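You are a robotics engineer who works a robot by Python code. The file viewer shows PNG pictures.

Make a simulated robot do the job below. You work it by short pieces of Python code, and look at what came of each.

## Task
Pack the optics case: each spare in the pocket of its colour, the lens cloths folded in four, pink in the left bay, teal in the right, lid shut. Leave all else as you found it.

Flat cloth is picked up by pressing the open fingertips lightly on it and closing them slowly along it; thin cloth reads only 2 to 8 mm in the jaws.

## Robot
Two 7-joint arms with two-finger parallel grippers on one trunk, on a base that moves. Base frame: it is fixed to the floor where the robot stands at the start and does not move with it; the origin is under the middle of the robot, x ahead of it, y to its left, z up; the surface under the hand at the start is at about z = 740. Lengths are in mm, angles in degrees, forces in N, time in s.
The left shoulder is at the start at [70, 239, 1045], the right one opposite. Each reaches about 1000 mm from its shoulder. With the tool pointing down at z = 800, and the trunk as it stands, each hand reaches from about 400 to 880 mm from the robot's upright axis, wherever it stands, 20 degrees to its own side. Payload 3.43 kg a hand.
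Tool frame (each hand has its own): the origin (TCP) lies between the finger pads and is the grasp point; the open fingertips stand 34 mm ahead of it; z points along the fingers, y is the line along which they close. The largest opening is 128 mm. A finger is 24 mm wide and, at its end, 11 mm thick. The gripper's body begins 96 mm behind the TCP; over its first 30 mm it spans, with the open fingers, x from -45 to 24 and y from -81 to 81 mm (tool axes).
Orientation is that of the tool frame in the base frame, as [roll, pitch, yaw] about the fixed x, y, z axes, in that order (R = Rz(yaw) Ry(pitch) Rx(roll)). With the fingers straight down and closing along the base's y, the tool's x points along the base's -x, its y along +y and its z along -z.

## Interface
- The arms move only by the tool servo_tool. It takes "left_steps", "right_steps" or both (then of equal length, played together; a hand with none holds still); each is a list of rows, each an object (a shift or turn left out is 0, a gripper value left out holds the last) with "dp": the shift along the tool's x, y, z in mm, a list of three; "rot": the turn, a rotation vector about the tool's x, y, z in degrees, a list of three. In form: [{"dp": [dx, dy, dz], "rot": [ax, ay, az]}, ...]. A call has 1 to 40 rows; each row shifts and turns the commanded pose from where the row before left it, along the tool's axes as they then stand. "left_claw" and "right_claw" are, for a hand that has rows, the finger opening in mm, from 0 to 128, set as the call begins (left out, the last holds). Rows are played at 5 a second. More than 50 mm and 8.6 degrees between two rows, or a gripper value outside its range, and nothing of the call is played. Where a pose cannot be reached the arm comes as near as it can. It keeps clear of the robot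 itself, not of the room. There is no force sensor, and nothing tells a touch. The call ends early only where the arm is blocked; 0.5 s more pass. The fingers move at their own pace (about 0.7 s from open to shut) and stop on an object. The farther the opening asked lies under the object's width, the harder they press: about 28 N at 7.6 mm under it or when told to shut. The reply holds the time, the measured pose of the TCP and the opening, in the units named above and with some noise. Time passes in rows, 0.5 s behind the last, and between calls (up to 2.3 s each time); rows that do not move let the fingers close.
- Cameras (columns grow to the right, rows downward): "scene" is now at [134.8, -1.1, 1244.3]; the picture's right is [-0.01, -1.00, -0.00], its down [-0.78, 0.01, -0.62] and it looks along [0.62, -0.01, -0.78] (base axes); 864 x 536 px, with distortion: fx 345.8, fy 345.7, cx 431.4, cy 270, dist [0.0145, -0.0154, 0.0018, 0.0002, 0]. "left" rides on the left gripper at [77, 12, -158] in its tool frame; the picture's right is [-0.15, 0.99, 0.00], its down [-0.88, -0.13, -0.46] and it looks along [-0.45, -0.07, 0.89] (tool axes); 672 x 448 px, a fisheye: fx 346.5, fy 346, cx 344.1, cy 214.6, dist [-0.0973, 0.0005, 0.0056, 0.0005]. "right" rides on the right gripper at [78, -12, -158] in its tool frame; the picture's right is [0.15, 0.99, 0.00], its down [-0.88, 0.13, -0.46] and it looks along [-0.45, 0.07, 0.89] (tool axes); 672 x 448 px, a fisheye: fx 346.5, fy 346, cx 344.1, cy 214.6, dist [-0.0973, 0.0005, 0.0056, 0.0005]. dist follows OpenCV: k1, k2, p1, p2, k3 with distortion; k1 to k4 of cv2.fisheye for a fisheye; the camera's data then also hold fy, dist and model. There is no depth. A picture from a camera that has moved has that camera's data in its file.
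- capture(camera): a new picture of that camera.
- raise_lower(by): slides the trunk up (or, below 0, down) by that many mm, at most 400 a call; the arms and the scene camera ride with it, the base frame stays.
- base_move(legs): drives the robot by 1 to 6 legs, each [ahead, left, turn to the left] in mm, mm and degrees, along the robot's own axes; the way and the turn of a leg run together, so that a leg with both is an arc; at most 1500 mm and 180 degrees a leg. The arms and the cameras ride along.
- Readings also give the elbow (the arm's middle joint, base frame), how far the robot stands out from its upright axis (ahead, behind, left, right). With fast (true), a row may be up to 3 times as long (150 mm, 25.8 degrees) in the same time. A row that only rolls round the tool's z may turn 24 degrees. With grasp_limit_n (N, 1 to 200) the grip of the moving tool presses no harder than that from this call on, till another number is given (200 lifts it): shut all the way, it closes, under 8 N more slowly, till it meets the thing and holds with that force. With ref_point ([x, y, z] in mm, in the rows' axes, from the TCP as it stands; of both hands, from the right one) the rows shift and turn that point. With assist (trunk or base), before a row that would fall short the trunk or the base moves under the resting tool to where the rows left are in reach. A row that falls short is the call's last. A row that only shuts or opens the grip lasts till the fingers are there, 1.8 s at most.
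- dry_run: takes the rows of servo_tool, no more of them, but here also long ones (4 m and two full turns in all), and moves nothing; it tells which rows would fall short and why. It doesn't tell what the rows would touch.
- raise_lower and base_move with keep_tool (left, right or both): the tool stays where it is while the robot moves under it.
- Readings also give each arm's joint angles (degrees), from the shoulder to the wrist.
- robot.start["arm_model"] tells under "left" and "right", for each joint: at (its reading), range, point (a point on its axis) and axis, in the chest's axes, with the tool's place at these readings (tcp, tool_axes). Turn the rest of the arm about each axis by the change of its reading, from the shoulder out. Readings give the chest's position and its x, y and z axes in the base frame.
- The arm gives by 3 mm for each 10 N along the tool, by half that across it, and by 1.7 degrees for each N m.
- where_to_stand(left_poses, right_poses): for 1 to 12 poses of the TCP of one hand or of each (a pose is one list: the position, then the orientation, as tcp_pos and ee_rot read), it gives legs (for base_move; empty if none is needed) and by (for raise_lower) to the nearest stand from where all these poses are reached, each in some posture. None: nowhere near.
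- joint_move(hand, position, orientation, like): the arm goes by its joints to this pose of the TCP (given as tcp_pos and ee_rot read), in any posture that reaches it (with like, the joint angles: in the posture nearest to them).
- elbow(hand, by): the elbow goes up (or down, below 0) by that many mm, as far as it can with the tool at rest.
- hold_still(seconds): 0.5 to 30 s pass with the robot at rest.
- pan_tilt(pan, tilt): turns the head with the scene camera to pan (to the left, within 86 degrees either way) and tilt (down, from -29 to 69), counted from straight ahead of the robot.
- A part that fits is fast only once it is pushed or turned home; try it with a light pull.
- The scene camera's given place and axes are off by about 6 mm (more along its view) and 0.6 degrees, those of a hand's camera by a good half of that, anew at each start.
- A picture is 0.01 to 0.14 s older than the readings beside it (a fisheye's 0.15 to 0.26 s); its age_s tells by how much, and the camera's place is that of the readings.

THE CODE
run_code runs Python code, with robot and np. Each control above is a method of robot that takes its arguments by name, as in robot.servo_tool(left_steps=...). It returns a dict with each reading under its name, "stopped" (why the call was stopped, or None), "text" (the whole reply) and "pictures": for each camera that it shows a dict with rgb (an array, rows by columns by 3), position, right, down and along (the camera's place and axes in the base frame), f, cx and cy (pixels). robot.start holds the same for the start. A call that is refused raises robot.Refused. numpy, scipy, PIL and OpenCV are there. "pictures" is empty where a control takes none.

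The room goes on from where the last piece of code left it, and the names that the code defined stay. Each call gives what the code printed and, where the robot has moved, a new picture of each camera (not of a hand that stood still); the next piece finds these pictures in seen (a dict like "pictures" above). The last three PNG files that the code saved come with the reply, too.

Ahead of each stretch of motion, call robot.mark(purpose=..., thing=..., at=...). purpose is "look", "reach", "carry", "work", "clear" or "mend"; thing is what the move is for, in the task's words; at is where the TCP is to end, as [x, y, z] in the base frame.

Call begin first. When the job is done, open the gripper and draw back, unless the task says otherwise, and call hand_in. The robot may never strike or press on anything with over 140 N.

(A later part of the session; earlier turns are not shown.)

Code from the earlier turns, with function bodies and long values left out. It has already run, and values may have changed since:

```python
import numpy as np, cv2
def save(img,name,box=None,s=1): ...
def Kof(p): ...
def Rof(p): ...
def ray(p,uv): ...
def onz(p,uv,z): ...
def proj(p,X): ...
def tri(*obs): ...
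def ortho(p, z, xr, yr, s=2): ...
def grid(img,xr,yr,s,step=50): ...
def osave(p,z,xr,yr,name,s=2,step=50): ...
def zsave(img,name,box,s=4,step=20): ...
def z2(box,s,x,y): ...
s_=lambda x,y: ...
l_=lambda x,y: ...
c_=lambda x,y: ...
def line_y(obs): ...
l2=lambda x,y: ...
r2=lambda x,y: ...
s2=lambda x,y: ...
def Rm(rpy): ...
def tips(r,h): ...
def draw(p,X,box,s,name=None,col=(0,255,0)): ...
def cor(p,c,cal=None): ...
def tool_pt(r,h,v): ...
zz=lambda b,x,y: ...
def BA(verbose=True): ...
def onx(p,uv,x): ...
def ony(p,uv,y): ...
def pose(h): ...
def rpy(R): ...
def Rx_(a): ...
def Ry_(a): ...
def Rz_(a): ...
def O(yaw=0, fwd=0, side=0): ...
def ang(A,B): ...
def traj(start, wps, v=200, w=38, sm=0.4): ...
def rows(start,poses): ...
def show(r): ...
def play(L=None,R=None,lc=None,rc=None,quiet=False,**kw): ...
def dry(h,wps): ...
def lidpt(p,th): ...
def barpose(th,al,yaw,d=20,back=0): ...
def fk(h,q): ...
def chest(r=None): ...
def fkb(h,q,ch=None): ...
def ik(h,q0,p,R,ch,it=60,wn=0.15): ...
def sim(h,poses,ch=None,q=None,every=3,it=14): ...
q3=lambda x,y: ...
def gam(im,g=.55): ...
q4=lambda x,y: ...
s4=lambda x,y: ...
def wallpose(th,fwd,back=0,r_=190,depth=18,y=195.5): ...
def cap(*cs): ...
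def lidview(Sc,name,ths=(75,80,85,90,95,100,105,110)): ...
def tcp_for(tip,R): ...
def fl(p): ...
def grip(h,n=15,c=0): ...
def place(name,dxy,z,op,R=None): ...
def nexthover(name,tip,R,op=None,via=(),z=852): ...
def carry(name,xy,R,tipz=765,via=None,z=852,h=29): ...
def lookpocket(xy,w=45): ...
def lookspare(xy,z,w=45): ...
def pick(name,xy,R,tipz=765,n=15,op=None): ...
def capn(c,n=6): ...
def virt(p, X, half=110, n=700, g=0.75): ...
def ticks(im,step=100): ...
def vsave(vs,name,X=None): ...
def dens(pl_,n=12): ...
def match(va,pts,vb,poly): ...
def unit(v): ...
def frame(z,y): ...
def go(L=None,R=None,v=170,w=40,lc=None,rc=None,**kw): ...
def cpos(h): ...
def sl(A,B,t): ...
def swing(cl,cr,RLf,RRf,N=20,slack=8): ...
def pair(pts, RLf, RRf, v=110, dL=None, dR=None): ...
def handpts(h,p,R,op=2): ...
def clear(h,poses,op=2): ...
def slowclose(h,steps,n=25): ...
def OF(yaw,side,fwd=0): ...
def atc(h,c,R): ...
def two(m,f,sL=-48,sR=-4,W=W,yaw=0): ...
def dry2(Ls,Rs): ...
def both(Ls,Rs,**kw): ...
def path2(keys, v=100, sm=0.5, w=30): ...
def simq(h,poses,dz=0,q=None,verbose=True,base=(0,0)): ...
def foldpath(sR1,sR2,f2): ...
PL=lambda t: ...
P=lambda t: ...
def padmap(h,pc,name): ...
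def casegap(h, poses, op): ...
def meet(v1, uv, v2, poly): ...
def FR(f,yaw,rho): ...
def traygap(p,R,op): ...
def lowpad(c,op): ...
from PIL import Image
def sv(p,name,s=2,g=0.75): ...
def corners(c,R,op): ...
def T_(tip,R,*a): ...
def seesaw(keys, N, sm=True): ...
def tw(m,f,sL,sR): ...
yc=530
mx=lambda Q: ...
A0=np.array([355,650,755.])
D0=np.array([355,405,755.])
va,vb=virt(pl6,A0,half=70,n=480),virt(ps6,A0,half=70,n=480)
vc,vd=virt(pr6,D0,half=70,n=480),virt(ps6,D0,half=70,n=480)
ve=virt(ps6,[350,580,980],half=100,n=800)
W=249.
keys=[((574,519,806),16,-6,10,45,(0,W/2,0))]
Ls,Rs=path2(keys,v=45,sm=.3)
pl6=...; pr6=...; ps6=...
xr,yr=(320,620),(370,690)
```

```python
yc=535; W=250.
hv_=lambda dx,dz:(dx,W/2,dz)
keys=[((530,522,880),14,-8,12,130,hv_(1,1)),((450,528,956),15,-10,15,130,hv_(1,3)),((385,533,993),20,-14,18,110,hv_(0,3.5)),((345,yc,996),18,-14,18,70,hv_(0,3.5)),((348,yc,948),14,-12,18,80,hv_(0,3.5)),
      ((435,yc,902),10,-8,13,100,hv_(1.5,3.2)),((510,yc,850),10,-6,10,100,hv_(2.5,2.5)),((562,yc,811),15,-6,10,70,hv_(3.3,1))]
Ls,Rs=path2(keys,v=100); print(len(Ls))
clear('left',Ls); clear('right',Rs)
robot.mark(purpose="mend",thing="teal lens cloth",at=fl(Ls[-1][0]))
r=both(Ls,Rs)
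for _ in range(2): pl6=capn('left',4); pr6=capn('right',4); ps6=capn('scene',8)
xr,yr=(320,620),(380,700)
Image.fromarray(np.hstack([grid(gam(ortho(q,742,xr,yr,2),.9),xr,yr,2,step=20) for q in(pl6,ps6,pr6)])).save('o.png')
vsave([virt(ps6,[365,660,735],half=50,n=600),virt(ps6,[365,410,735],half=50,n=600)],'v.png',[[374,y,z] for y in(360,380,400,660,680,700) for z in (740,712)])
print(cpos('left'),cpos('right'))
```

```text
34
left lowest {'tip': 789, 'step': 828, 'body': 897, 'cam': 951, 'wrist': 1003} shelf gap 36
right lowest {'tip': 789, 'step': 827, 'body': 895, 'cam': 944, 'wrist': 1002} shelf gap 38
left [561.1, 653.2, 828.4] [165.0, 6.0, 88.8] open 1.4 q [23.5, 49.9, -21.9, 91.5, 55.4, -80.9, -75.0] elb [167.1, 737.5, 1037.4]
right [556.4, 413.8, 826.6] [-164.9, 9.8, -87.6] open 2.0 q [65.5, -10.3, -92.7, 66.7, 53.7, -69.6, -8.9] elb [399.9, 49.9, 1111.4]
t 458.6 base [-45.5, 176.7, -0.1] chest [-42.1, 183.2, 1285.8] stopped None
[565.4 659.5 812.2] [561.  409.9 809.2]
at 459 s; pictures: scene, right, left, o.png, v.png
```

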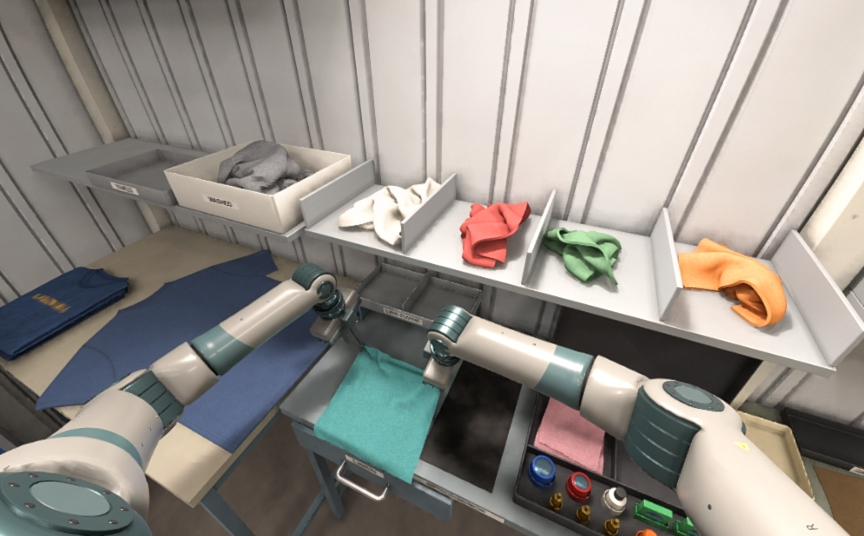

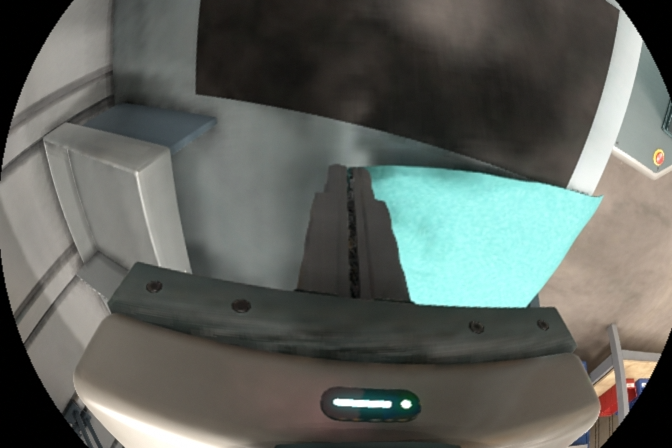

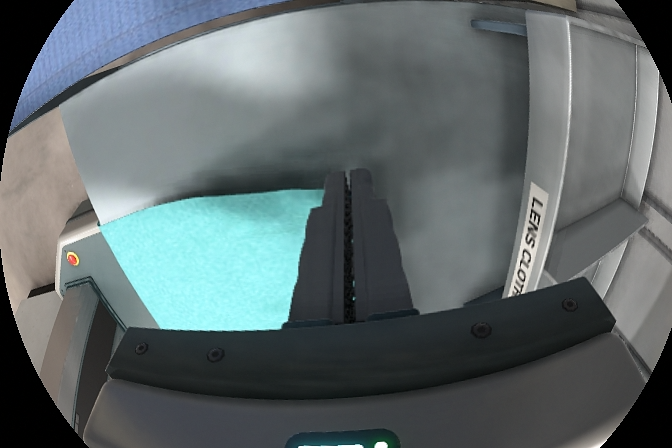

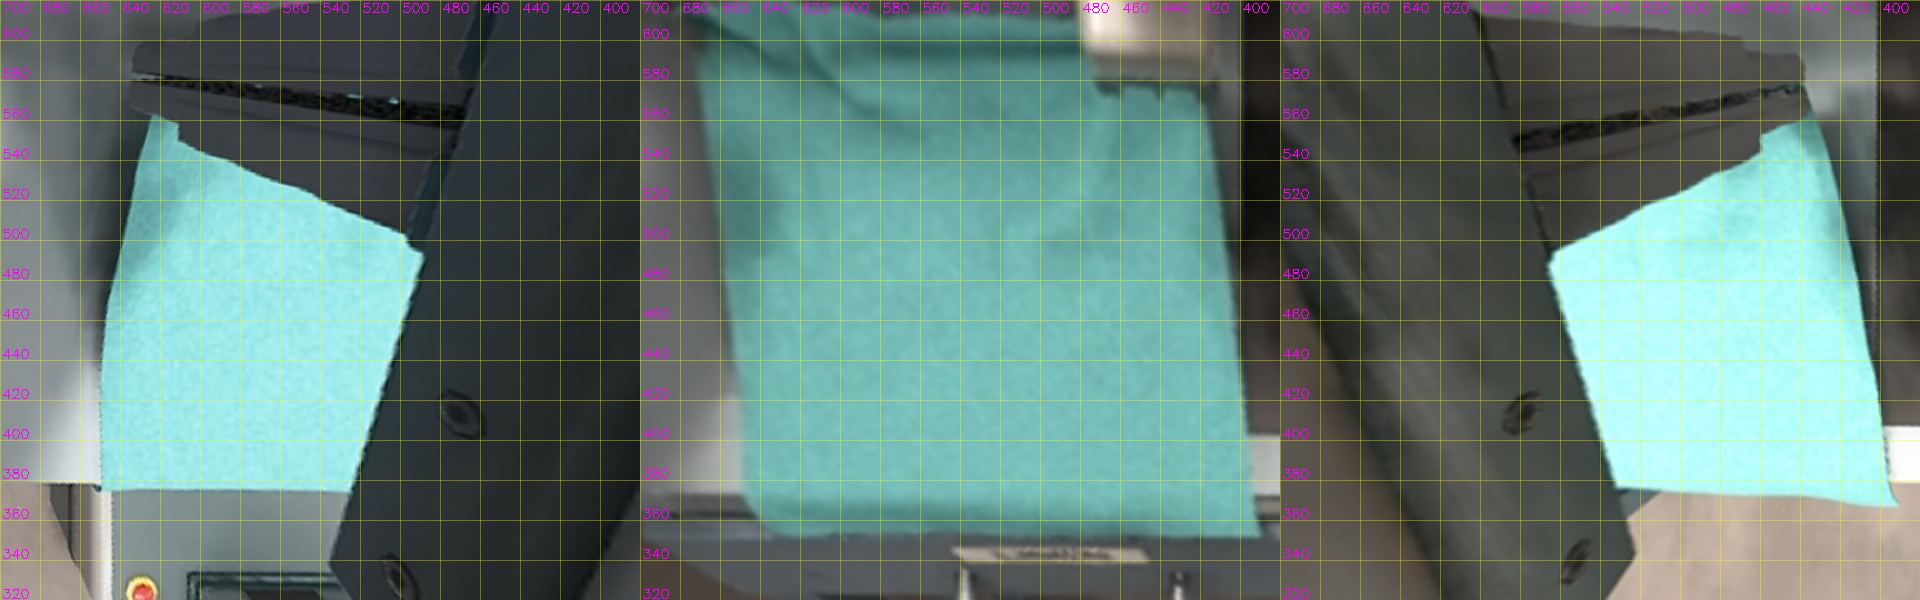

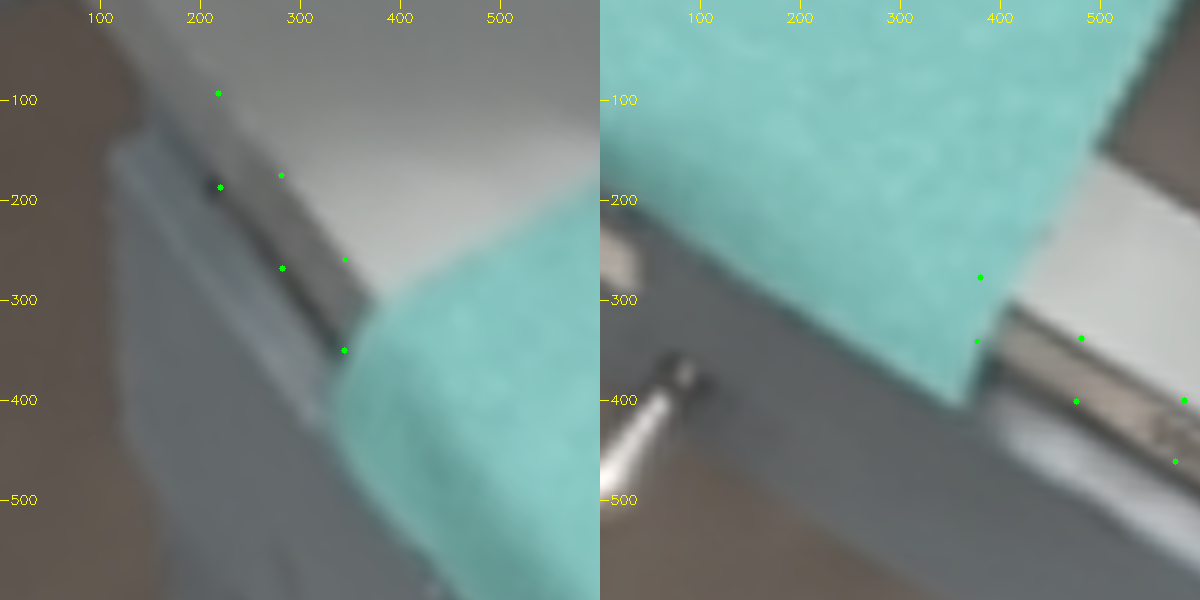

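```python
W=251.
keys=[((540,532,834),22,-6,11,90,hv_(2,0)),((490,528,848),32,-6,12,100,hv_(0,0)),((435,524,840),42,-6,13,100,hv_(-1,0)),((392,521,812),50,-7,14,90,hv_(-2,0)),((368,519,784),54,-8,15,70,hv_(-3,0)),((357,519,768),55,-8,15,45,hv_(-3,0))]
Ls,Rs=path2(keys,v=100); print(len(Ls))
clear('left',Ls); clear('right',Rs)
robot.mark(purpose="work",thing="teal lens cloth",at=fl(Ls[-1][0]))
r=both(Ls,Rs)
for _ in range(2): pl6=capn('left',4); pr6=capn('right',4); ps6=capn('scene',8)
xr,yr=(300,520),(360,680)
Image.fromarray(np.hstack([grid(gam(ortho(q,743,xr,yr,2),.9),xr,yr,2,step=20) for q in(pl6,ps6,pr6)])).save('o.png')
vsave([virt(pl6,[375,648,745],half=60,n=640),virt(ps6,[375,400,745],half=60,n=640),virt(pr6,[375,395,745],half=60,n=640)],'v.png',[cpos('left'),cpos('right')])
print(cpos('left'),cpos('right'))
```

```text
18
left lowest {'tip': 748, 'step': 765, 'body': 776, 'cam': 843, 'wrist': 863} shelf gap 47
right lowest {'tip': 748, 'step': 765, 'body': 773, 'cam': 835, 'wrist': 861} shelf gap 51
left [343.2, 641.1, 777.3] [124.9, 4.4, 83.3] open 1.4 q [-43.0, 44.3, 8.1, 116.3, 28.5, -17.2, -72.4] elb [-157.3, 720.4, 1040.6]
right [343.9, 395.1, 777.2] [-124.1, 8.5, -77.7] open 2.0 q [45.2, -9.4, -117.9, 97.3, -11.3, -96.4, 24.5] elb [307.1, 41.1, 978.4]
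t 463.4 base [-45.5, 176.7, -0.1] chest [-45.2, 183.8, 1284.9] stopped None
[357.1 646.8 767.6] [358.8 392.7 766.7]
at 463 s; pictures: scene, right, left, o.png, v.png
```

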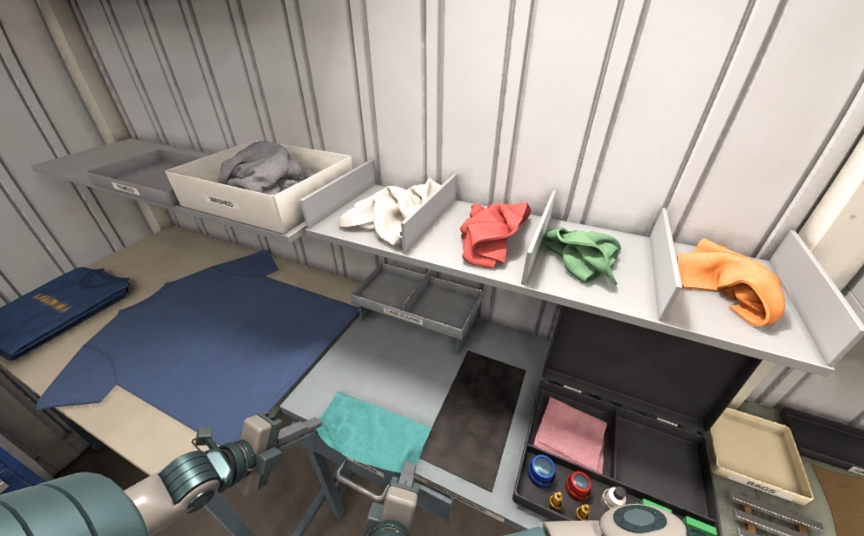

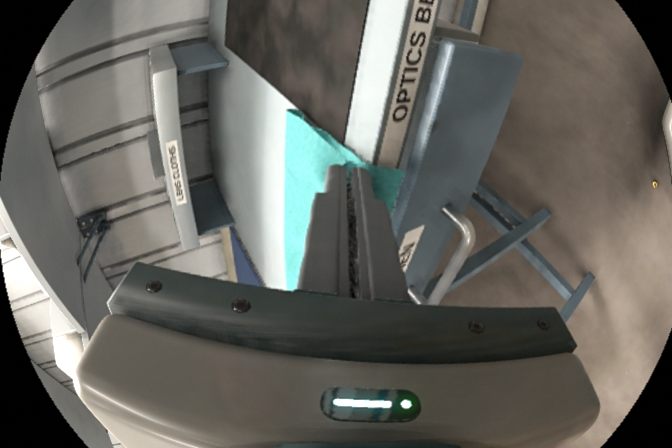

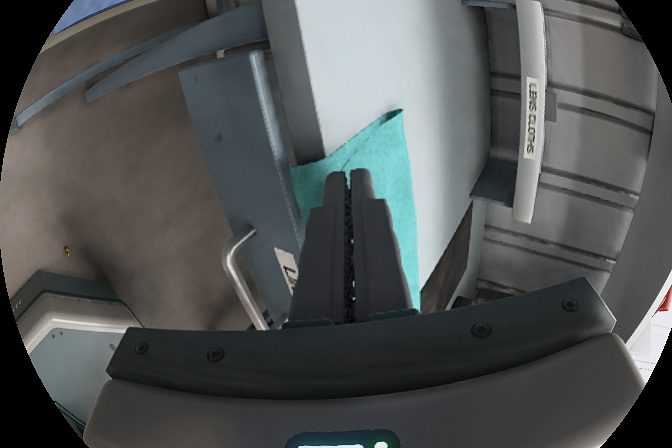

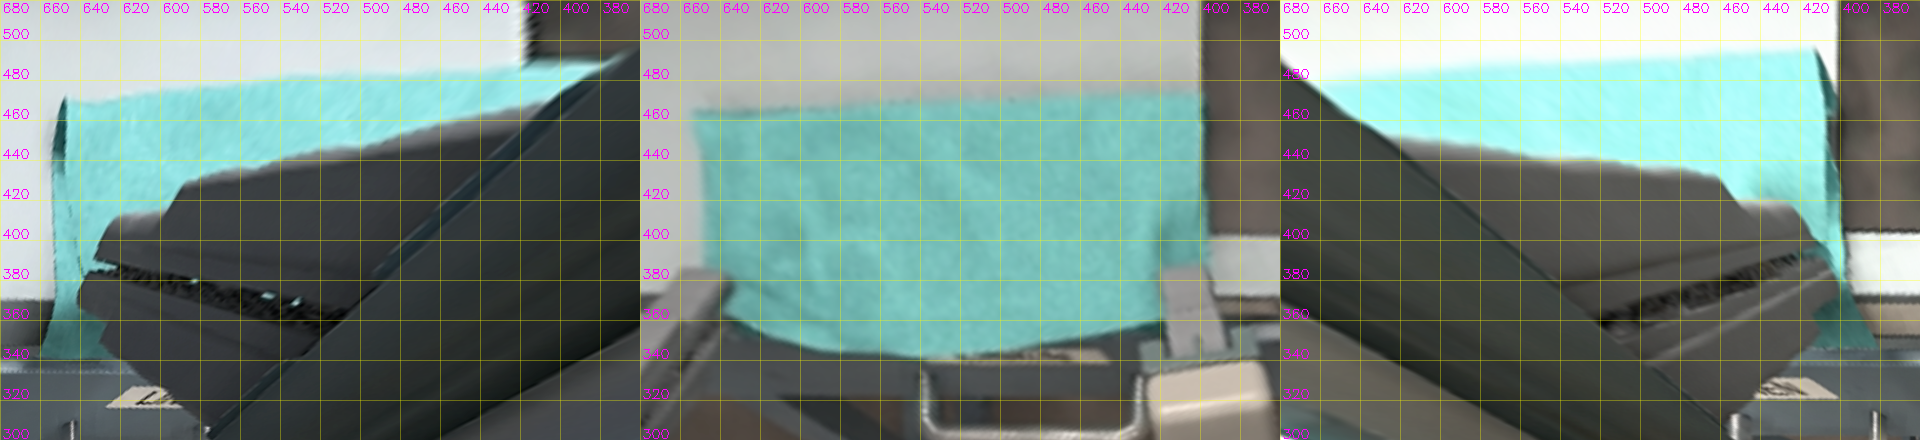

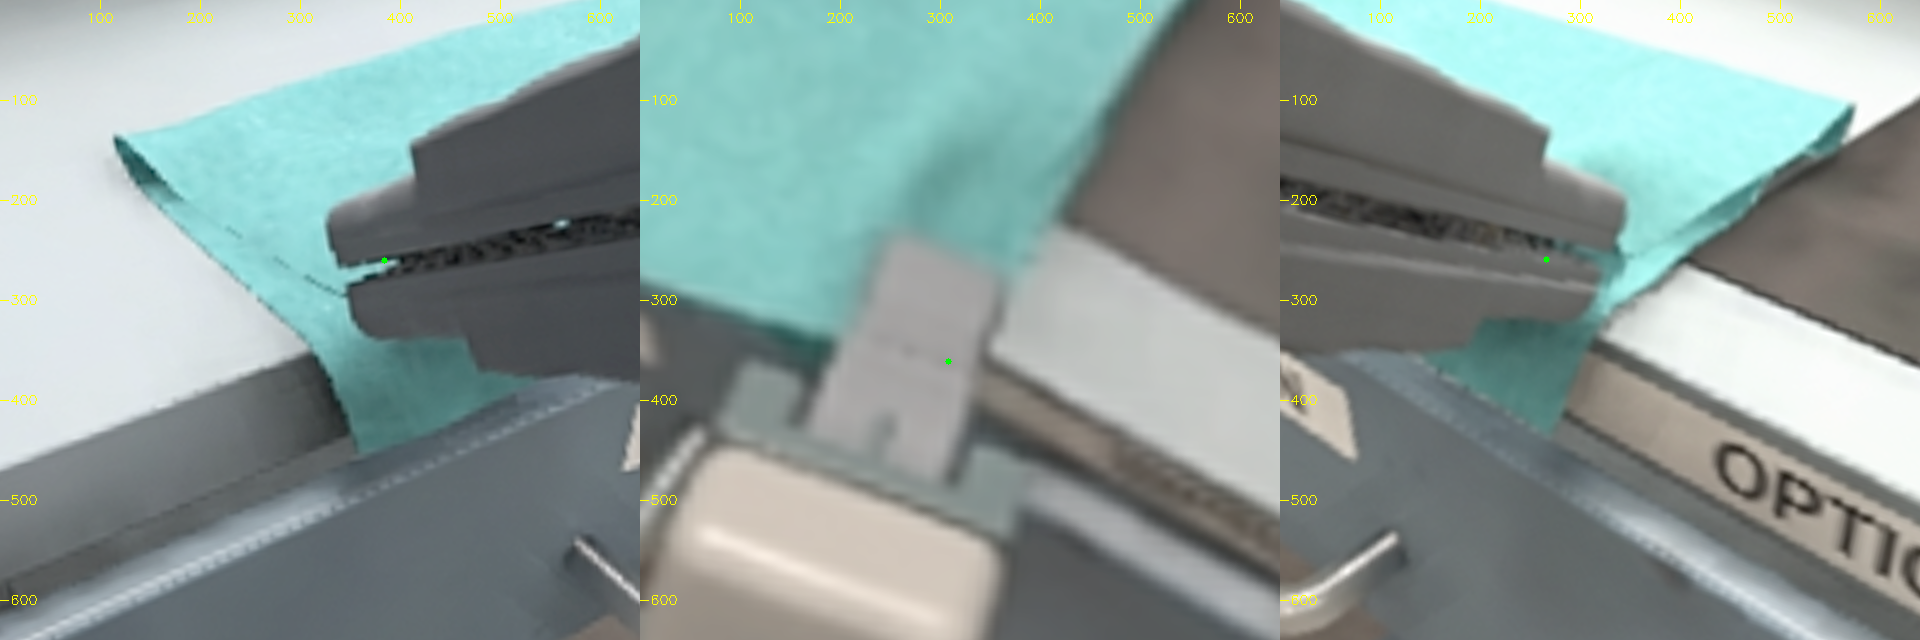

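```python
pL,RL=pose('left'); pR,RR=pose('right')
robot.mark(purpose="clear",thing="teal lens cloth",at=fl(pL+[-40,0,30]))
wl=[(pL+[-1,0,1],RL,4),(pL+[-22,2,10],RL,55),(pL+[-38,0,40],RL,90)]
wr=[(pR+[-1,0,1],RR,4),(pR+[-22,-6,10],RR,55),(pR+[-40,-22,12],RR,60)]
r=go(L=wl,R=wr,lc=22,rc=22)
for _ in range(2): pl6=capn('left',4); pr6=capn('right',6); ps6=capn('scene',8)
xr,yr=(320,520),(360,680)
Image.fromarray(np.hstack([grid(gam(ortho(q,743,xr,yr,2),.9),xr,yr,2,step=20) for q in(pl6,ps6,pr6)])).save('o.png')
V8=[virt(pl6,[375,648,735],half=50,n=640),virt(ps6,[370,400,735],half=50,n=640),virt(pr6,[370,400,735],half=50,n=640)]
vsave(V8,'v.png')
```

```text
left [302.2, 642.4, 817.3] [124.6, 4.2, 83.4] open 21.6 q [-53.3, 44.1, 15.8, 123.8, 28.3, -17.0, -70.9] elb [-198.1, 723.4, 1078.2]
right [305.2, 373.4, 789.1] [-124.1, 8.4, -77.7] open 22.0 q [41.2, -7.1, -117.7, 104.1, -16.1, -102.4, 21.3] elb [289.2, 21.0, 958.6]
t 465.8 base [-45.5, 176.7, -0.1] chest [-45.6, 183.8, 1285.0] stopped None
at 466 s; pictures: scene, right, left, o.png, v.png
```

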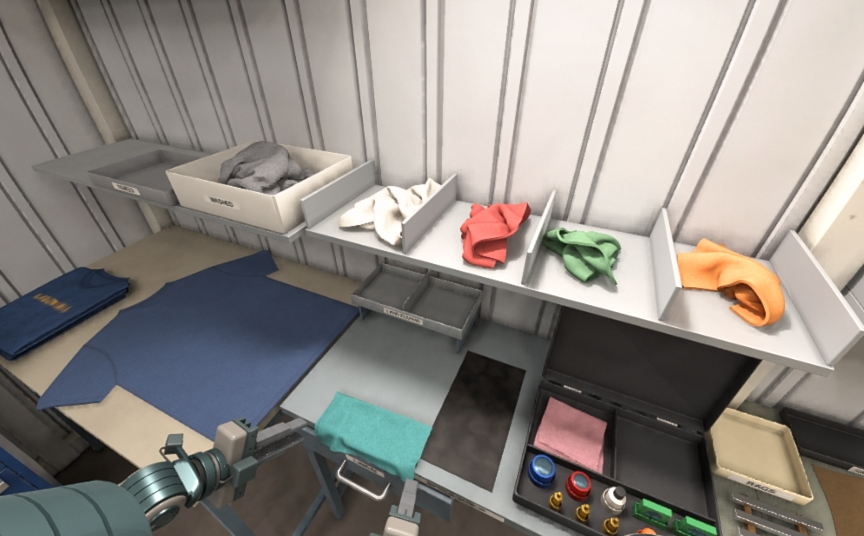

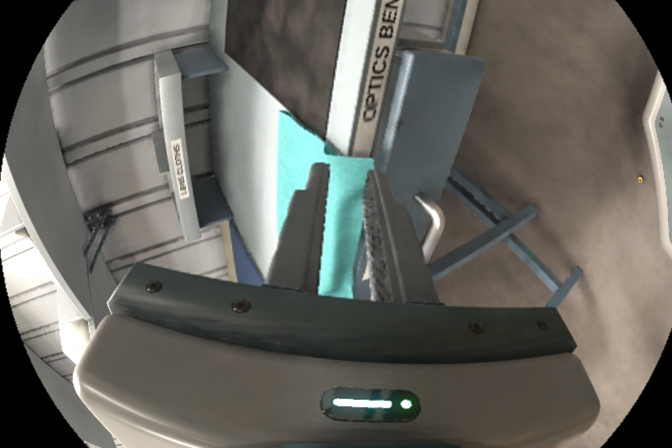

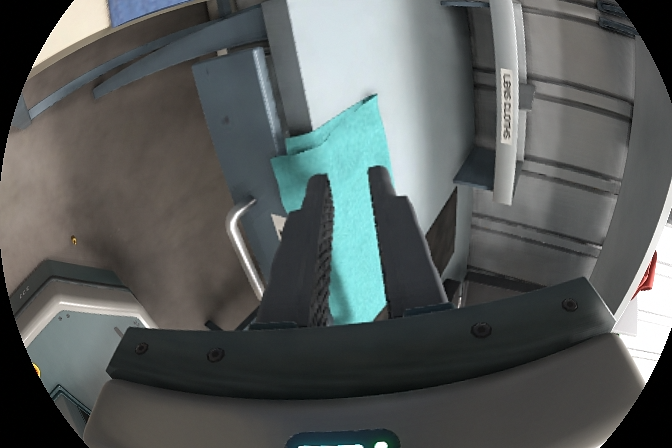

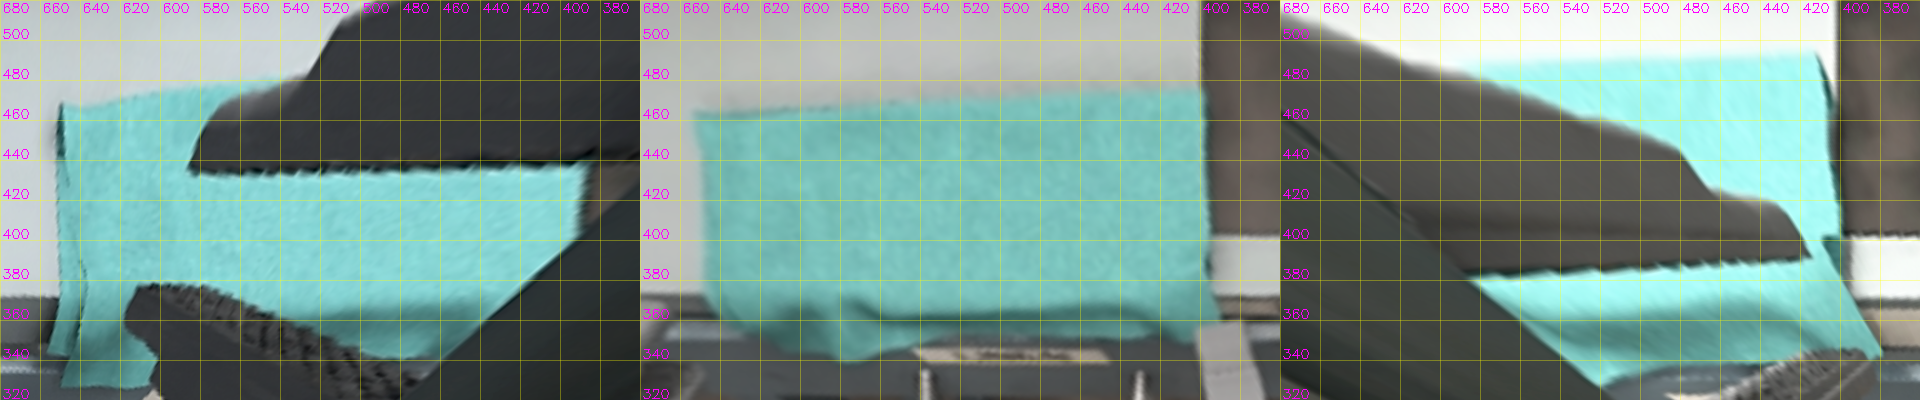

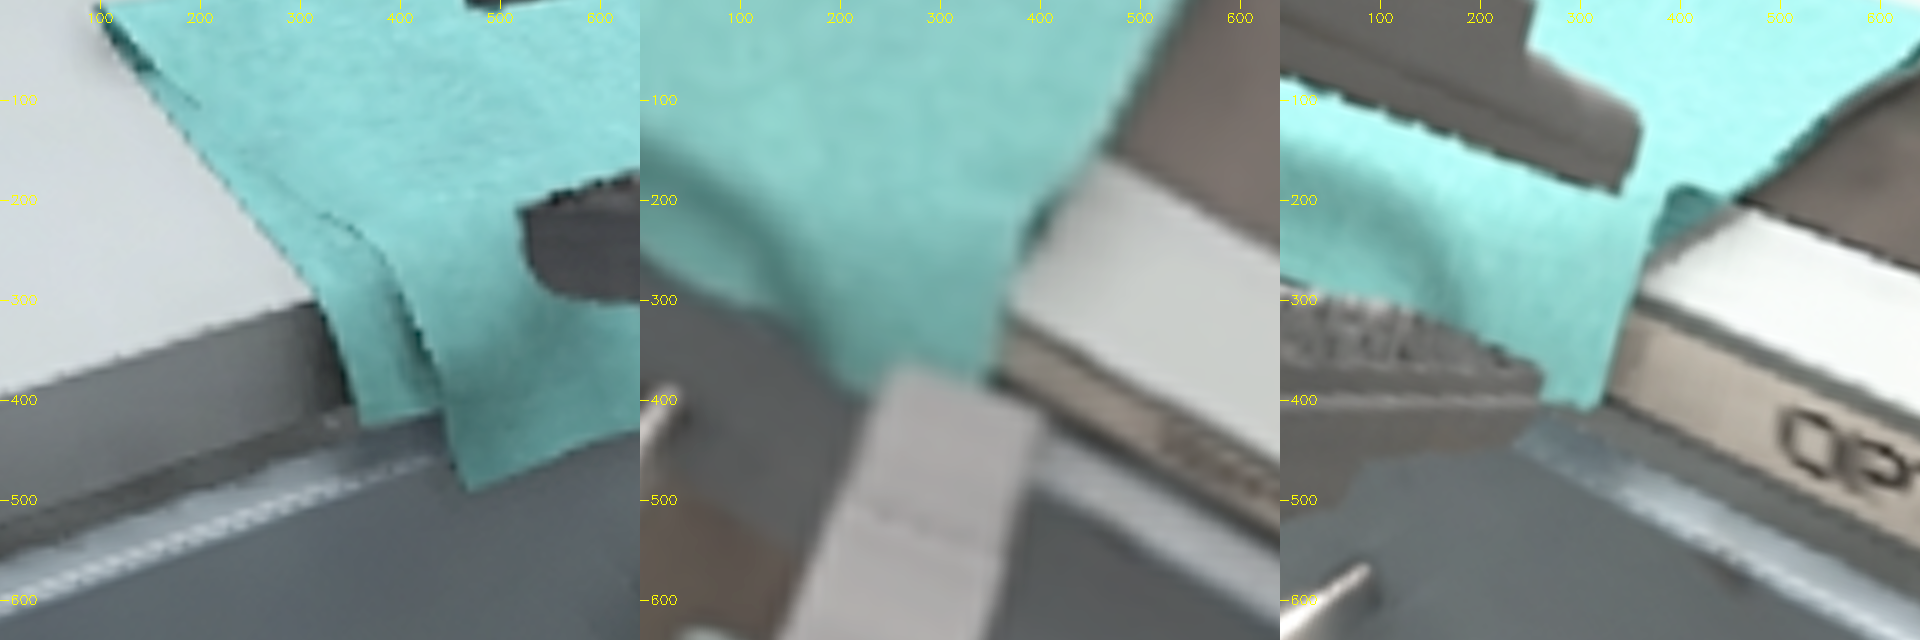

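```python
pr6=capn('right',10); ps6=capn('scene',14)
v1=virt(pr6,[405,400,740],half=55,n=950,g=1.3); v2=virt(ps6,[415,400,740],half=75,n=950,g=1.0)
vsave([v1,v2],'v.png',[[374,380,740],[374,380,712],[363.5,380,708],[406,402,741],[470,402,741]])
print(pr6['position'])
```

```text
[202.2 258.2 878. ]
at 466 s; pictures: v.png
```

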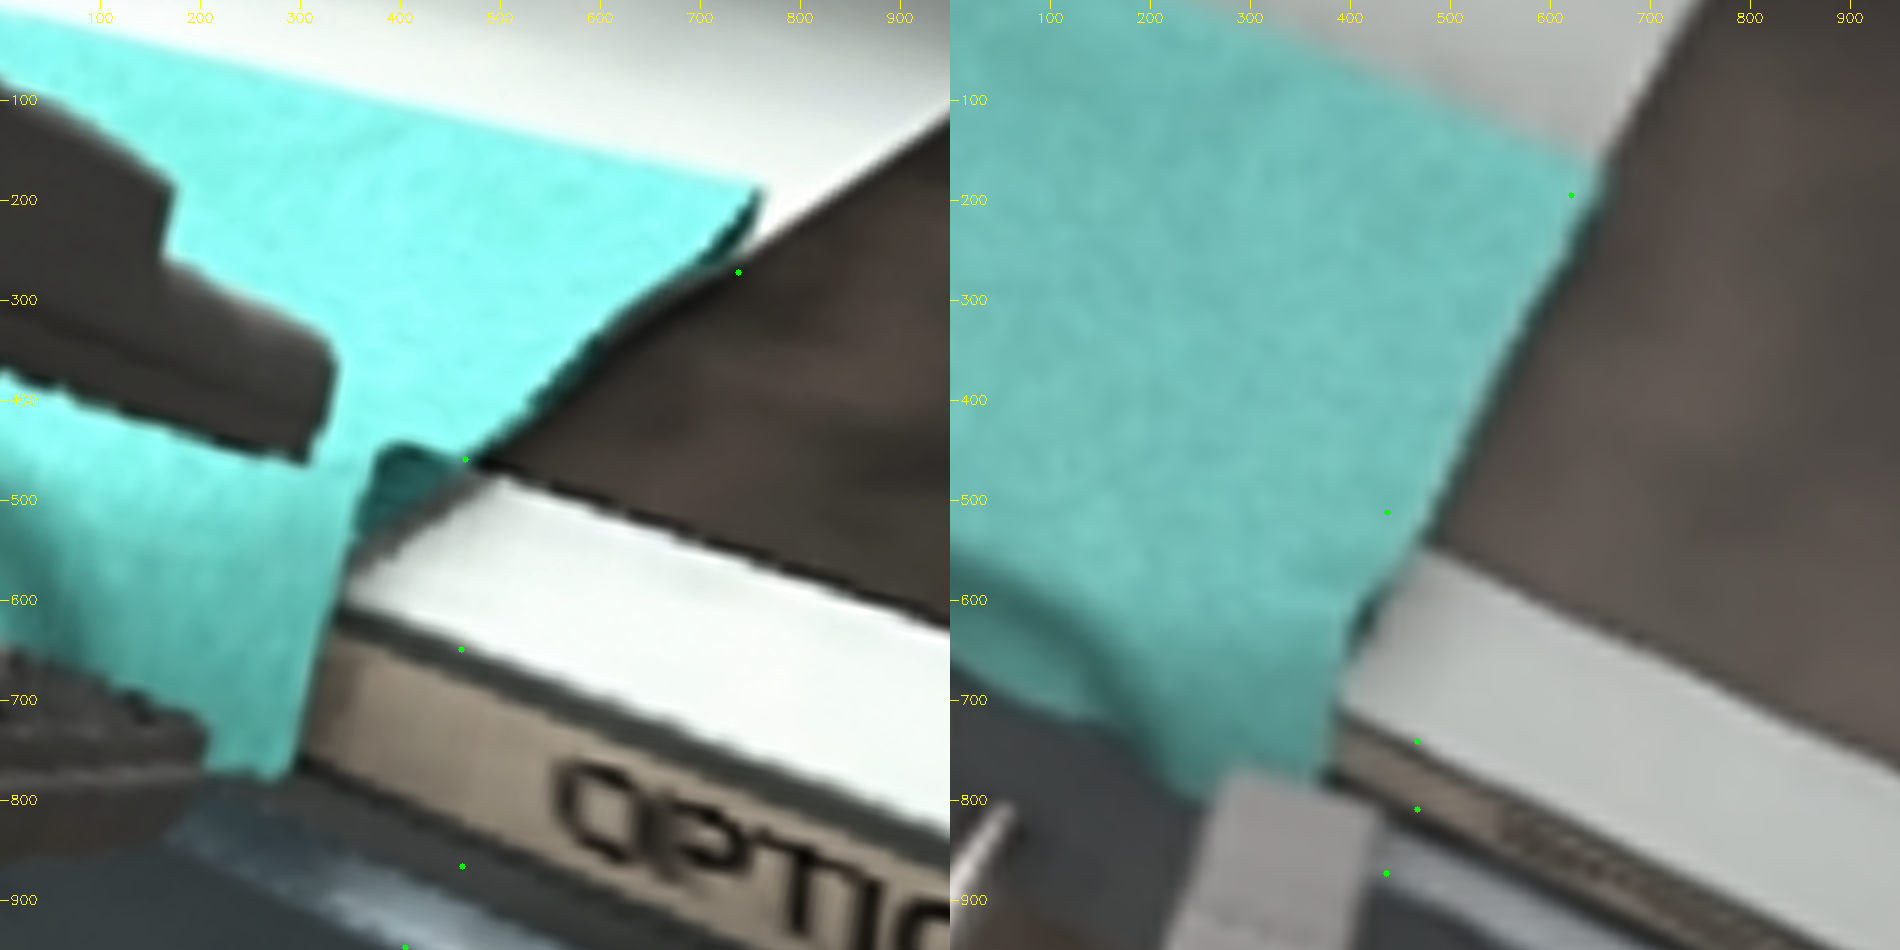

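```python
p,R=pose('right')
def chainR(a,f,via,fin):
    Rp=FR(f,a,fin[0]); tip=np.array([362,412,742.])
    w=[T_([315,375,770],FR(62,25,via[0])),T_([318,365,762],FR(72,38,via[1])),T_([325,360,750],FR(80,50,via[2])),T_(tip-45*Rp[:,2],Rp),T_(tip,Rp)]
    Rh=OF(fin[1],fin[2],25)
    w+=[T_([375,385,830],sl(Rp,Rh,.33)),T_([370,360,920],sl(Rp,Rh,.66)),T_([340,345,985],Rh),T_([437,345,890],OF(fin[1],fin[2],15)),T_([540,345,800],OF(fin[1],fin[2],15)),T_([440,345,820],OF(fin[1],fin[2],40)),T_([372,345,765],OF(fin[1],fin[2],58))]
    return w
print('rho now',np.degrees(np.arctan2(R[:,0]@np.cross(R[:,2],unit(np.cross([0,0,1],R[:,2]))),R[:,0]@unit(np.cross([0,0,1],R[:,2])))))
for nm,w in [('over',chainR(60,88,(140,90,45),(0,90,20))),('under',chainR(60,88,(-135,-90,-45),(0,90,20))),('none',chainR(45,88,(180,180,180),(180,-90,30)))]:
    print(nm,robot.dry_run(right_steps=rows(pose('right'),[x[:2] for x in w]))['text'][:230]); _=simq('right',[x[:2] for x in w])
```

```text
rho now -169.88879106638439
over right hand would fall short: row 6, 7, 8, 9, 10, 11, 12 (row 6: joint 3, 7 at its end (1 is at the shoulder); short by 6.0 mm and 3.0 degrees; another posture of the arm reaches the last pose; with assist the robot looks for a pla
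r [288. 362. 786.] q [  3.   4. -81. 106. -49. -68. -68.] err 0 0 elb [ 49. -58. 858.] wr [ 99. 274. 897.]
r [293. 345. 773.] q [   9.   14.  -87.  105.  -55.  -52. -107.] err 0 0 elb [  91. -130.  869.] wr [116. 207. 845.]
r [303. 334. 756.] q [  19.   19.  -95.   99.  -70.  -41. -129.] err 0 0 elb [ 152. -168.  893.] wr [154. 156. 797.]
r [323. 344. 745.] q [  17.   19.  -86.   88. -109.  -26. -139.] err 0 0 elb [ 141. -164.  889.] wr [205. 139. 753.]
r [345. 383. 743.] q [  15.   13.  -81.   83. -115.  -21. -135.] err 0 0 elb [ 138. -122.  879.] wr [227. 178. 751.]
r [366. 354. 842.] q [  20.   19.  -66.  110. -145.   31. -136.] err 0 0 elb [ 173. -167.  901.] wr [306. 143. 927.]
r [363. 337. 944.] q [  60.   17.  -91.  126. -146.   61. -129.] err 0 0 elb [ 380. -154. 1075.] wr [ 313.  176. 1109.]
r [ 326.  333. 1014.] q [  99.   -6. -110.  132. -130.   75. -127.] err 0 0 elb [ 439.   17. 1344.] wr [ 233.  253. 1215.]
r [429. 333. 921.] q [  93.    1. -118.  111. -124.   51. -147.] err 0 0 elb [ 448.  -35. 1295.] wr [ 371.  253. 1135.]
r [532. 333. 831.] q [  88.   -2. -128.   88. -117.   34. -162.] err 0 0 elb [ 446.  -13. 1253.] wr [ 474.  253. 1045.]
r [419. 333. 844.] q [  79.   -5. -128.  113. -162.   76. -132.] err 0 0 elb [ 433.    6. 1186.] wr [ 277.  253. 1014.]
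r [345. 333. 782.] q [  71.  -23. -147.  107. -164.   98. -111.] err 13 8 elb [ 377.  127. 1134.] wr [162. 266. 914.]
under every row is in reach
r [288. 362. 786.] q [  1.   4. -79. 106. -49. -66.  15.] err 0 0 elb [ 36. -56. 857.] wr [ 99. 274. 897.]
r [293. 345. 773.] q [ -6.  11. -68. 105. -55. -36.  58.] err 0 0 elb [  -9. -107.  861.] wr [116. 207. 845.]
r [303. 334. 756.] q [-11.  11. -53.  99. -44.  -5.  88.] err 0 0 elb [ -41. -111.  865.] wr [154. 156. 797.]
r [323. 344. 745.] q [ -0.  14. -59.  88.  -1.  12.  98.] err 0 0 elb [  34. -131.  864.] wr [205. 139. 753.]
r [345. 383. 743.] q [  3.   9. -61.  83.   6.  11.  92.] err 0 0 elb [ 62. -96. 861.] wr [227. 178. 751.]
r [366. 354. 842.] q [ 32.  22. -82. 109.  16. -24.  74.] err 0 0 elb [ 242. -189.  944.] wr [306. 143. 927.]
r [363. 337. 944.] q [ 55.  17. -86. 126.  34. -64.  47.] err 0 0 elb [ 366. -154. 1052.] wr [ 313.  176. 1109.]
r [ 326.  333. 1014.] q [  87.   -2. -102.  132.   49.  -86.   43.] err 0 0 elb [ 445.   -6. 1261.] wr [ 233.  253. 1215.]
r [429. 333. 921.] q [ 74.   7. -97. 111.  52. -72.  16.] err 0 0 elb [ 430.  -79. 1162.] wr [ 371.  253. 1135.]
r [532. 333. 831.] q [ 61.   7. -89.  88.  49. -65.  -8.] err 0 0 elb [ 396.  -74. 1081.] wr [ 474.  253. 1045.]
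r [419. 333. 844.] q [ 47.   7. -94. 113.   5. -84.   5.] err 0 0 elb [331. -80. 992.] wr [ 277.  253. 1014.]
r [345. 333. 782.] q [ 17.   8. -88. 107. -38. -75.  -8.] err 0 0 elb [149. -85. 878.] wr [157. 253. 900.]
none every row is in reach
r [288. 362. 786.] q [ 17.   5. -96. 106. -43. -80. -16.] err 0 0 elb [140. -61. 874.] wr [ 99. 274. 897.]
r [293. 345. 773.] q [ 11.  14. -88. 105. -55. -53. -16.] err 0 0 elb [ 100. -130.  871.] wr [116. 207. 845.]
r [303. 334. 756.] q [  9.  19. -82.  99. -72. -30.  -0.] err 0 0 elb [  93. -166.  878.] wr [154. 156. 797.]
r [306. 356. 745.] q [  7.  13. -82.  88. -97. -36.  21.] err 0 0 elb [  76. -123.  866.] wr [139. 189. 753.]
r [338. 388. 743.] q [ 11.   9. -82.  83. -95. -36.  22.] err 0 0 elb [103. -90. 866.] wr [171. 221. 752.]
r [360. 356. 838.] q [ 32.  21. -92. 109. -36. -30. -59.] err 0 0 elb [ 237. -182.  938.] wr [252. 153. 894.]
r [360. 334. 939.] q [  64.   20. -104.  128.    9.  -52. -108.] err 0 0 elb [ 387. -171. 1096.] wr [ 287.  150. 1068.]
r [ 328.  328. 1012.] q [  95.    1. -112.  136.   37.  -70. -126.] err 0 0 elb [ 447.  -31. 1314.] wr [ 241.  210. 1197.]
r [429. 328. 918.] q [  93.    5. -122.  114.   42.  -41. -139.] err 0 0 elb [ 449.  -70. 1291.] wr [ 376.  210. 1116.]
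r [532. 328. 828.] q [  91.   -2. -137.   90.   45.  -18. -142.] err 0 0 elb [ 447.  -22. 1270.] wr [ 479.  210. 1026.]
r [421. 328. 843.] q [  73.    5. -124.  114.    5.  -68. -138.] err 0 0 elb [ 425.  -65. 1143.] wr [290. 210. 999.]
r [347. 328. 781.] q [  50.    5. -124.  109.  -25.  -83. -150.] err 0 0 elb [336. -67. 996.] wr [174. 210. 889.]
at 466 s; pictures: scene
```

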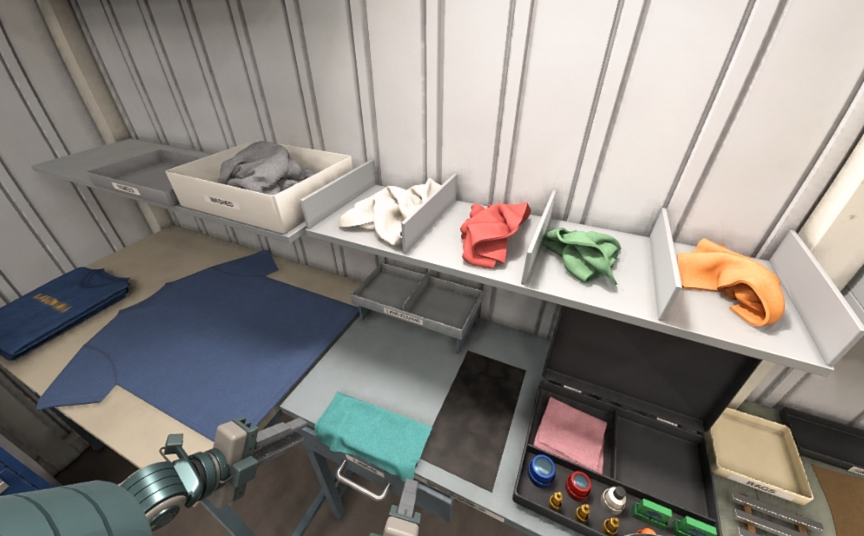

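```python
RP=Rz_(2.5)@OF(-90,17); tipP=np.array([464,422,744.4])
RQ=FR(86,60,0); tipQ0=np.array([332,362,741.])
p,R=pose('left')
wl=[T_([375,590,835],sl(R,RP,.4)),T_([445,450,815],sl(R,RP,.92)),T_(tipP-RP[:,2]*30,RP,70)]
wr=[T_([322,375,768],FR(63,27,-130)),T_([322,368,760],FR(72,39,-88)),T_([326,364,750],FR(80,50,-44)),T_(tipQ0,RQ)]
psl=traj(pose('left'),wl,v=90,w=25); psr=traj(pose('right'),wr,v=90,w=40); print(len(psl),len(psr))
clear('left',psl,34); clear('right',psr,40)
print(max(v[:,0].max() for q in psr for v in handpts('right',*q,40).values()))
robot.mark(purpose="reach",thing="teal lens cloth",at=fl(tcp_for(tipP,RP)))
n=max(len(psl),len(psr)); r=both(psl+[psl[-1]]*(n-len(psl)),psr+[psr[-1]]*(n-len(psr)),lc=34,rc=40)
for _ in range(2): pl6=capn('left',6); pr7=capn('right',6); ps6=capn('scene',6)
xr,yr=(400,520),(370,490)
o_=grid(gam(ortho(pl6,746,xr,yr,5),1.1),xr,yr,5,step=10); Image.fromarray(o_).save('o.png')
V9=[virt(pr7,[370,398,732],half=45,n=640,g=1),virt(pr6,[370,398,732],half=45,n=640,g=1),virt(pl6,[370,398,732],half=45,n=640,g=1)]
vsave(V9,'v.png'); print(pl6['position'],pr7['position'])
```

```text
21 23
left lowest {'tip': 769, 'step': 794, 'body': 820, 'cam': 889, 'wrist': 909} shelf gap 70
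right lowest {'tip': 711, 'step': 705, 'body': 684, 'cam': 690, 'wrist': 711} shelf gap 276
351.28537058298673
left [466.1, 398.7, 807.5] [-179.9, -17.0, 92.6] open 33.7 q [48.8, 33.5, -73.6, 106.1, 49.4, -107.2, -21.1] elb [311.3, 629.6, 1043.9]
right [312.3, 332.1, 742.8] [93.7, 0.2, 149.8] open 40.0 q [-11.3, 8.0, -43.1, 91.7, -65.1, 17.9, 150.5] elb [-37.0, -95.4, 862.9]
t 471.5 base [-45.5, 176.6, -0.1] chest [-45.2, 181.4, 1286.4] stopped None
[474.9 429.5 971.1] [165.1 234.1 739.4]
at 471 s; pictures: scene, right, left, o.png, v.png
```

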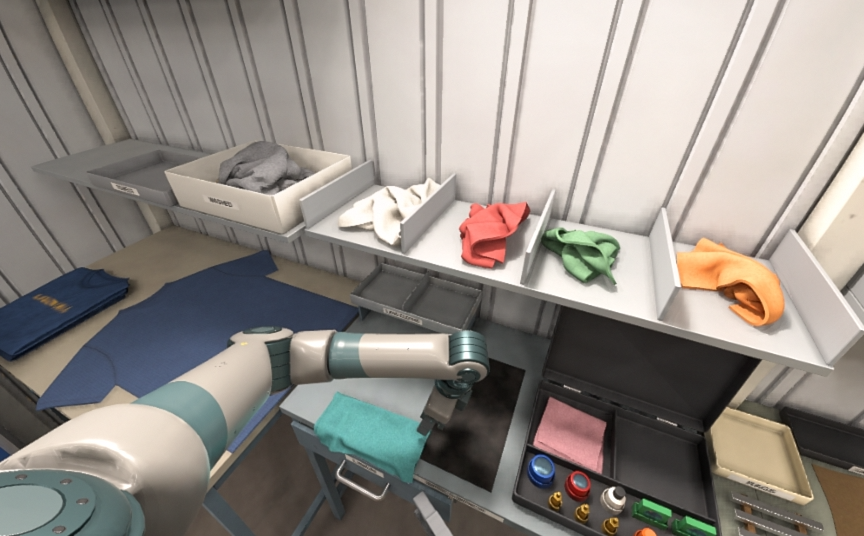

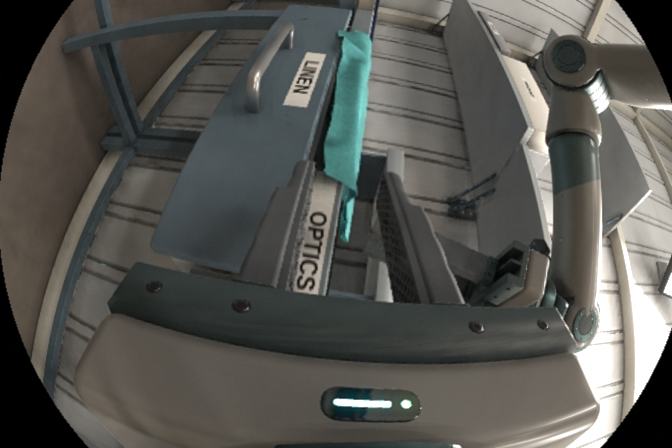

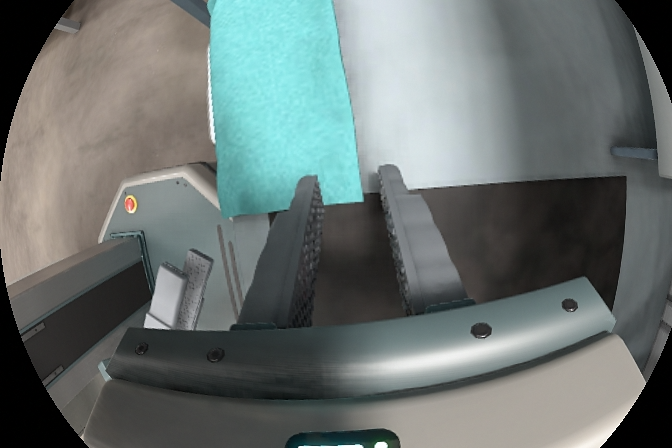

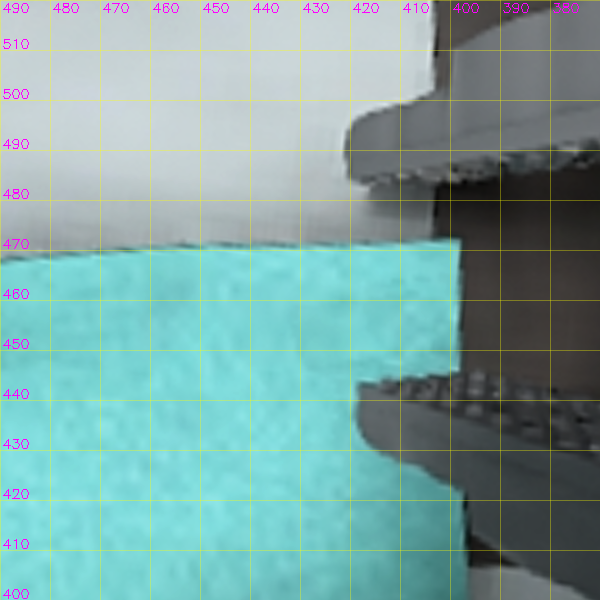

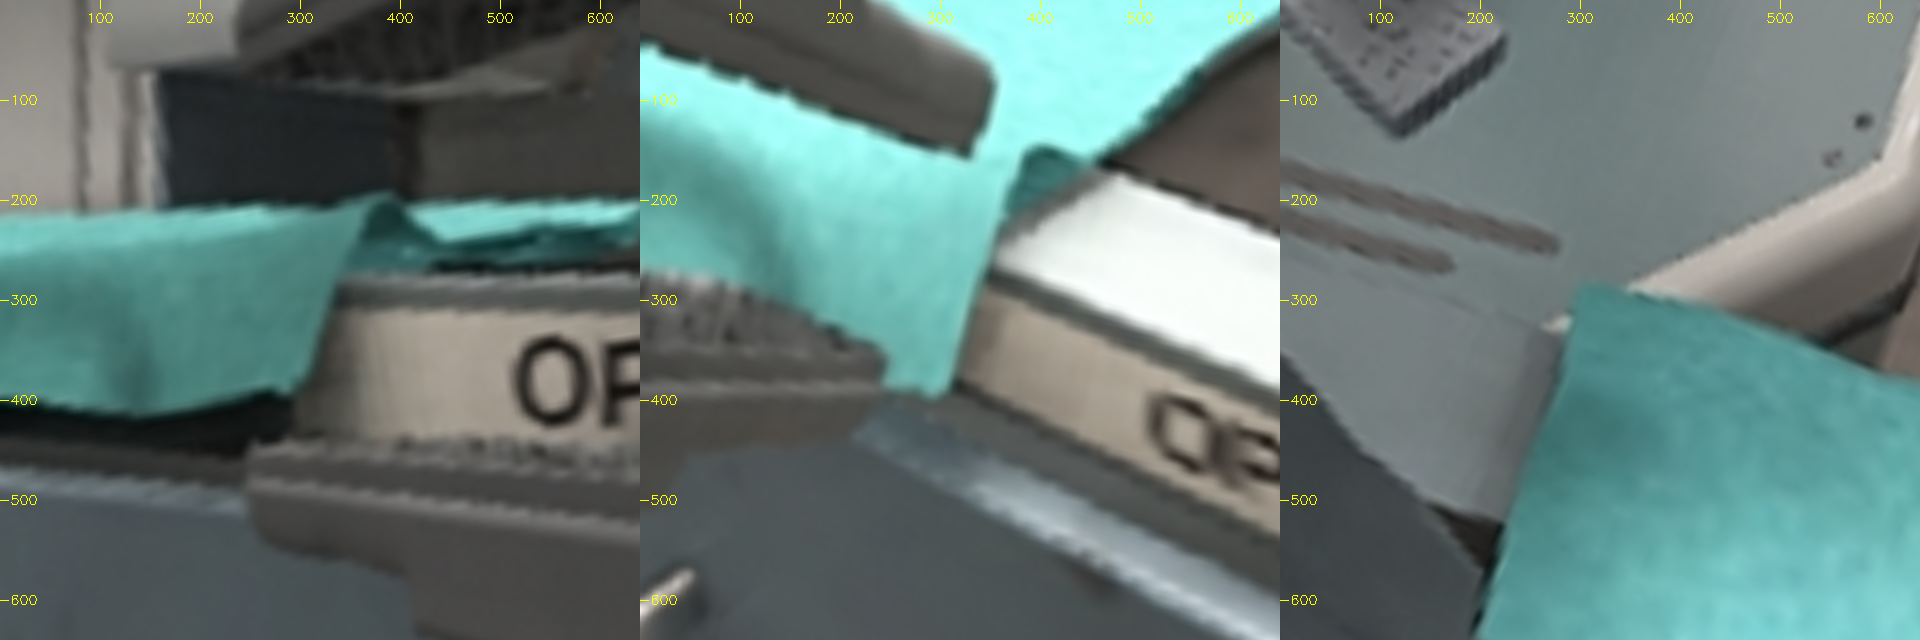

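```python
a,b,c=V9
print('corner',tri((a,(290,392)),(c,(298,285))),tri((a,(290,392)),(b,(300,395)),(c,(298,285))))
tipP=np.array([462,418,744.4])
r=go(L=[T_(tipP+[0,-2,9],RP,50),T_(tipP,RP,22)])
for cl,dx in [(25,-2),(16,-4),(8,-6),(0,-6)]:
    r=play(L=[T_(tipP+[dx,0,0],RP)]*(1 if cl else 2),lc=cl,grasp_limit_n=25,quiet=True); print(r['left_tcp_pos'],r['left_opening'])
pl6=capn('left',6); pr7=capn('right',6)
xr,yr=(340,500),(370,490)
o_=grid(gam(ortho(pl6,744,xr,yr,5),1.1),xr,yr,5,step=10); Image.fromarray(o_).save('o.png')
V9=[virt(pr7,[370,398,732],half=45,n=640,g=1),virt(pr7,[440,405,748],half=45,n=640,g=.8),virt(pl6,[370,398,732],half=45,n=640,g=1)]
vsave(V9,'v.png')
```

```text
corner (array([360.1, 393.2, 722.3]), [1.6, 1.6]) (array([361.3, 394.1, 723.7]), [2.1, 1.5, 2.0])
left [460.9, 409.6, 778.3] [-179.9, -17.0, 92.6] open 33.5 q [49.4, 34.8, -78.5, 104.0, 49.2, -101.5, -20.6] elb [309.5, 635.3, 1049.1]
right [312.3, 331.8, 742.9] [93.8, 0.5, 149.9] open 40.0 q [-11.3, 8.0, -43.1, 91.6, -65.1, 17.9, 150.5] elb [-37.0, -95.4, 862.9]
t 473.1 base [-45.5, 176.7, -0.1] chest [-45.4, 181.1, 1286.5] stopped None
[461.5, 409.5, 778.6] 25.2
[459.8, 408.4, 777.9] 15.9
[459.3, 407.1, 779.0] 7.6
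[456.7, 407.5, 778.8] 2.7
at 476 s; pictures: scene, left, o.png, v.png
```

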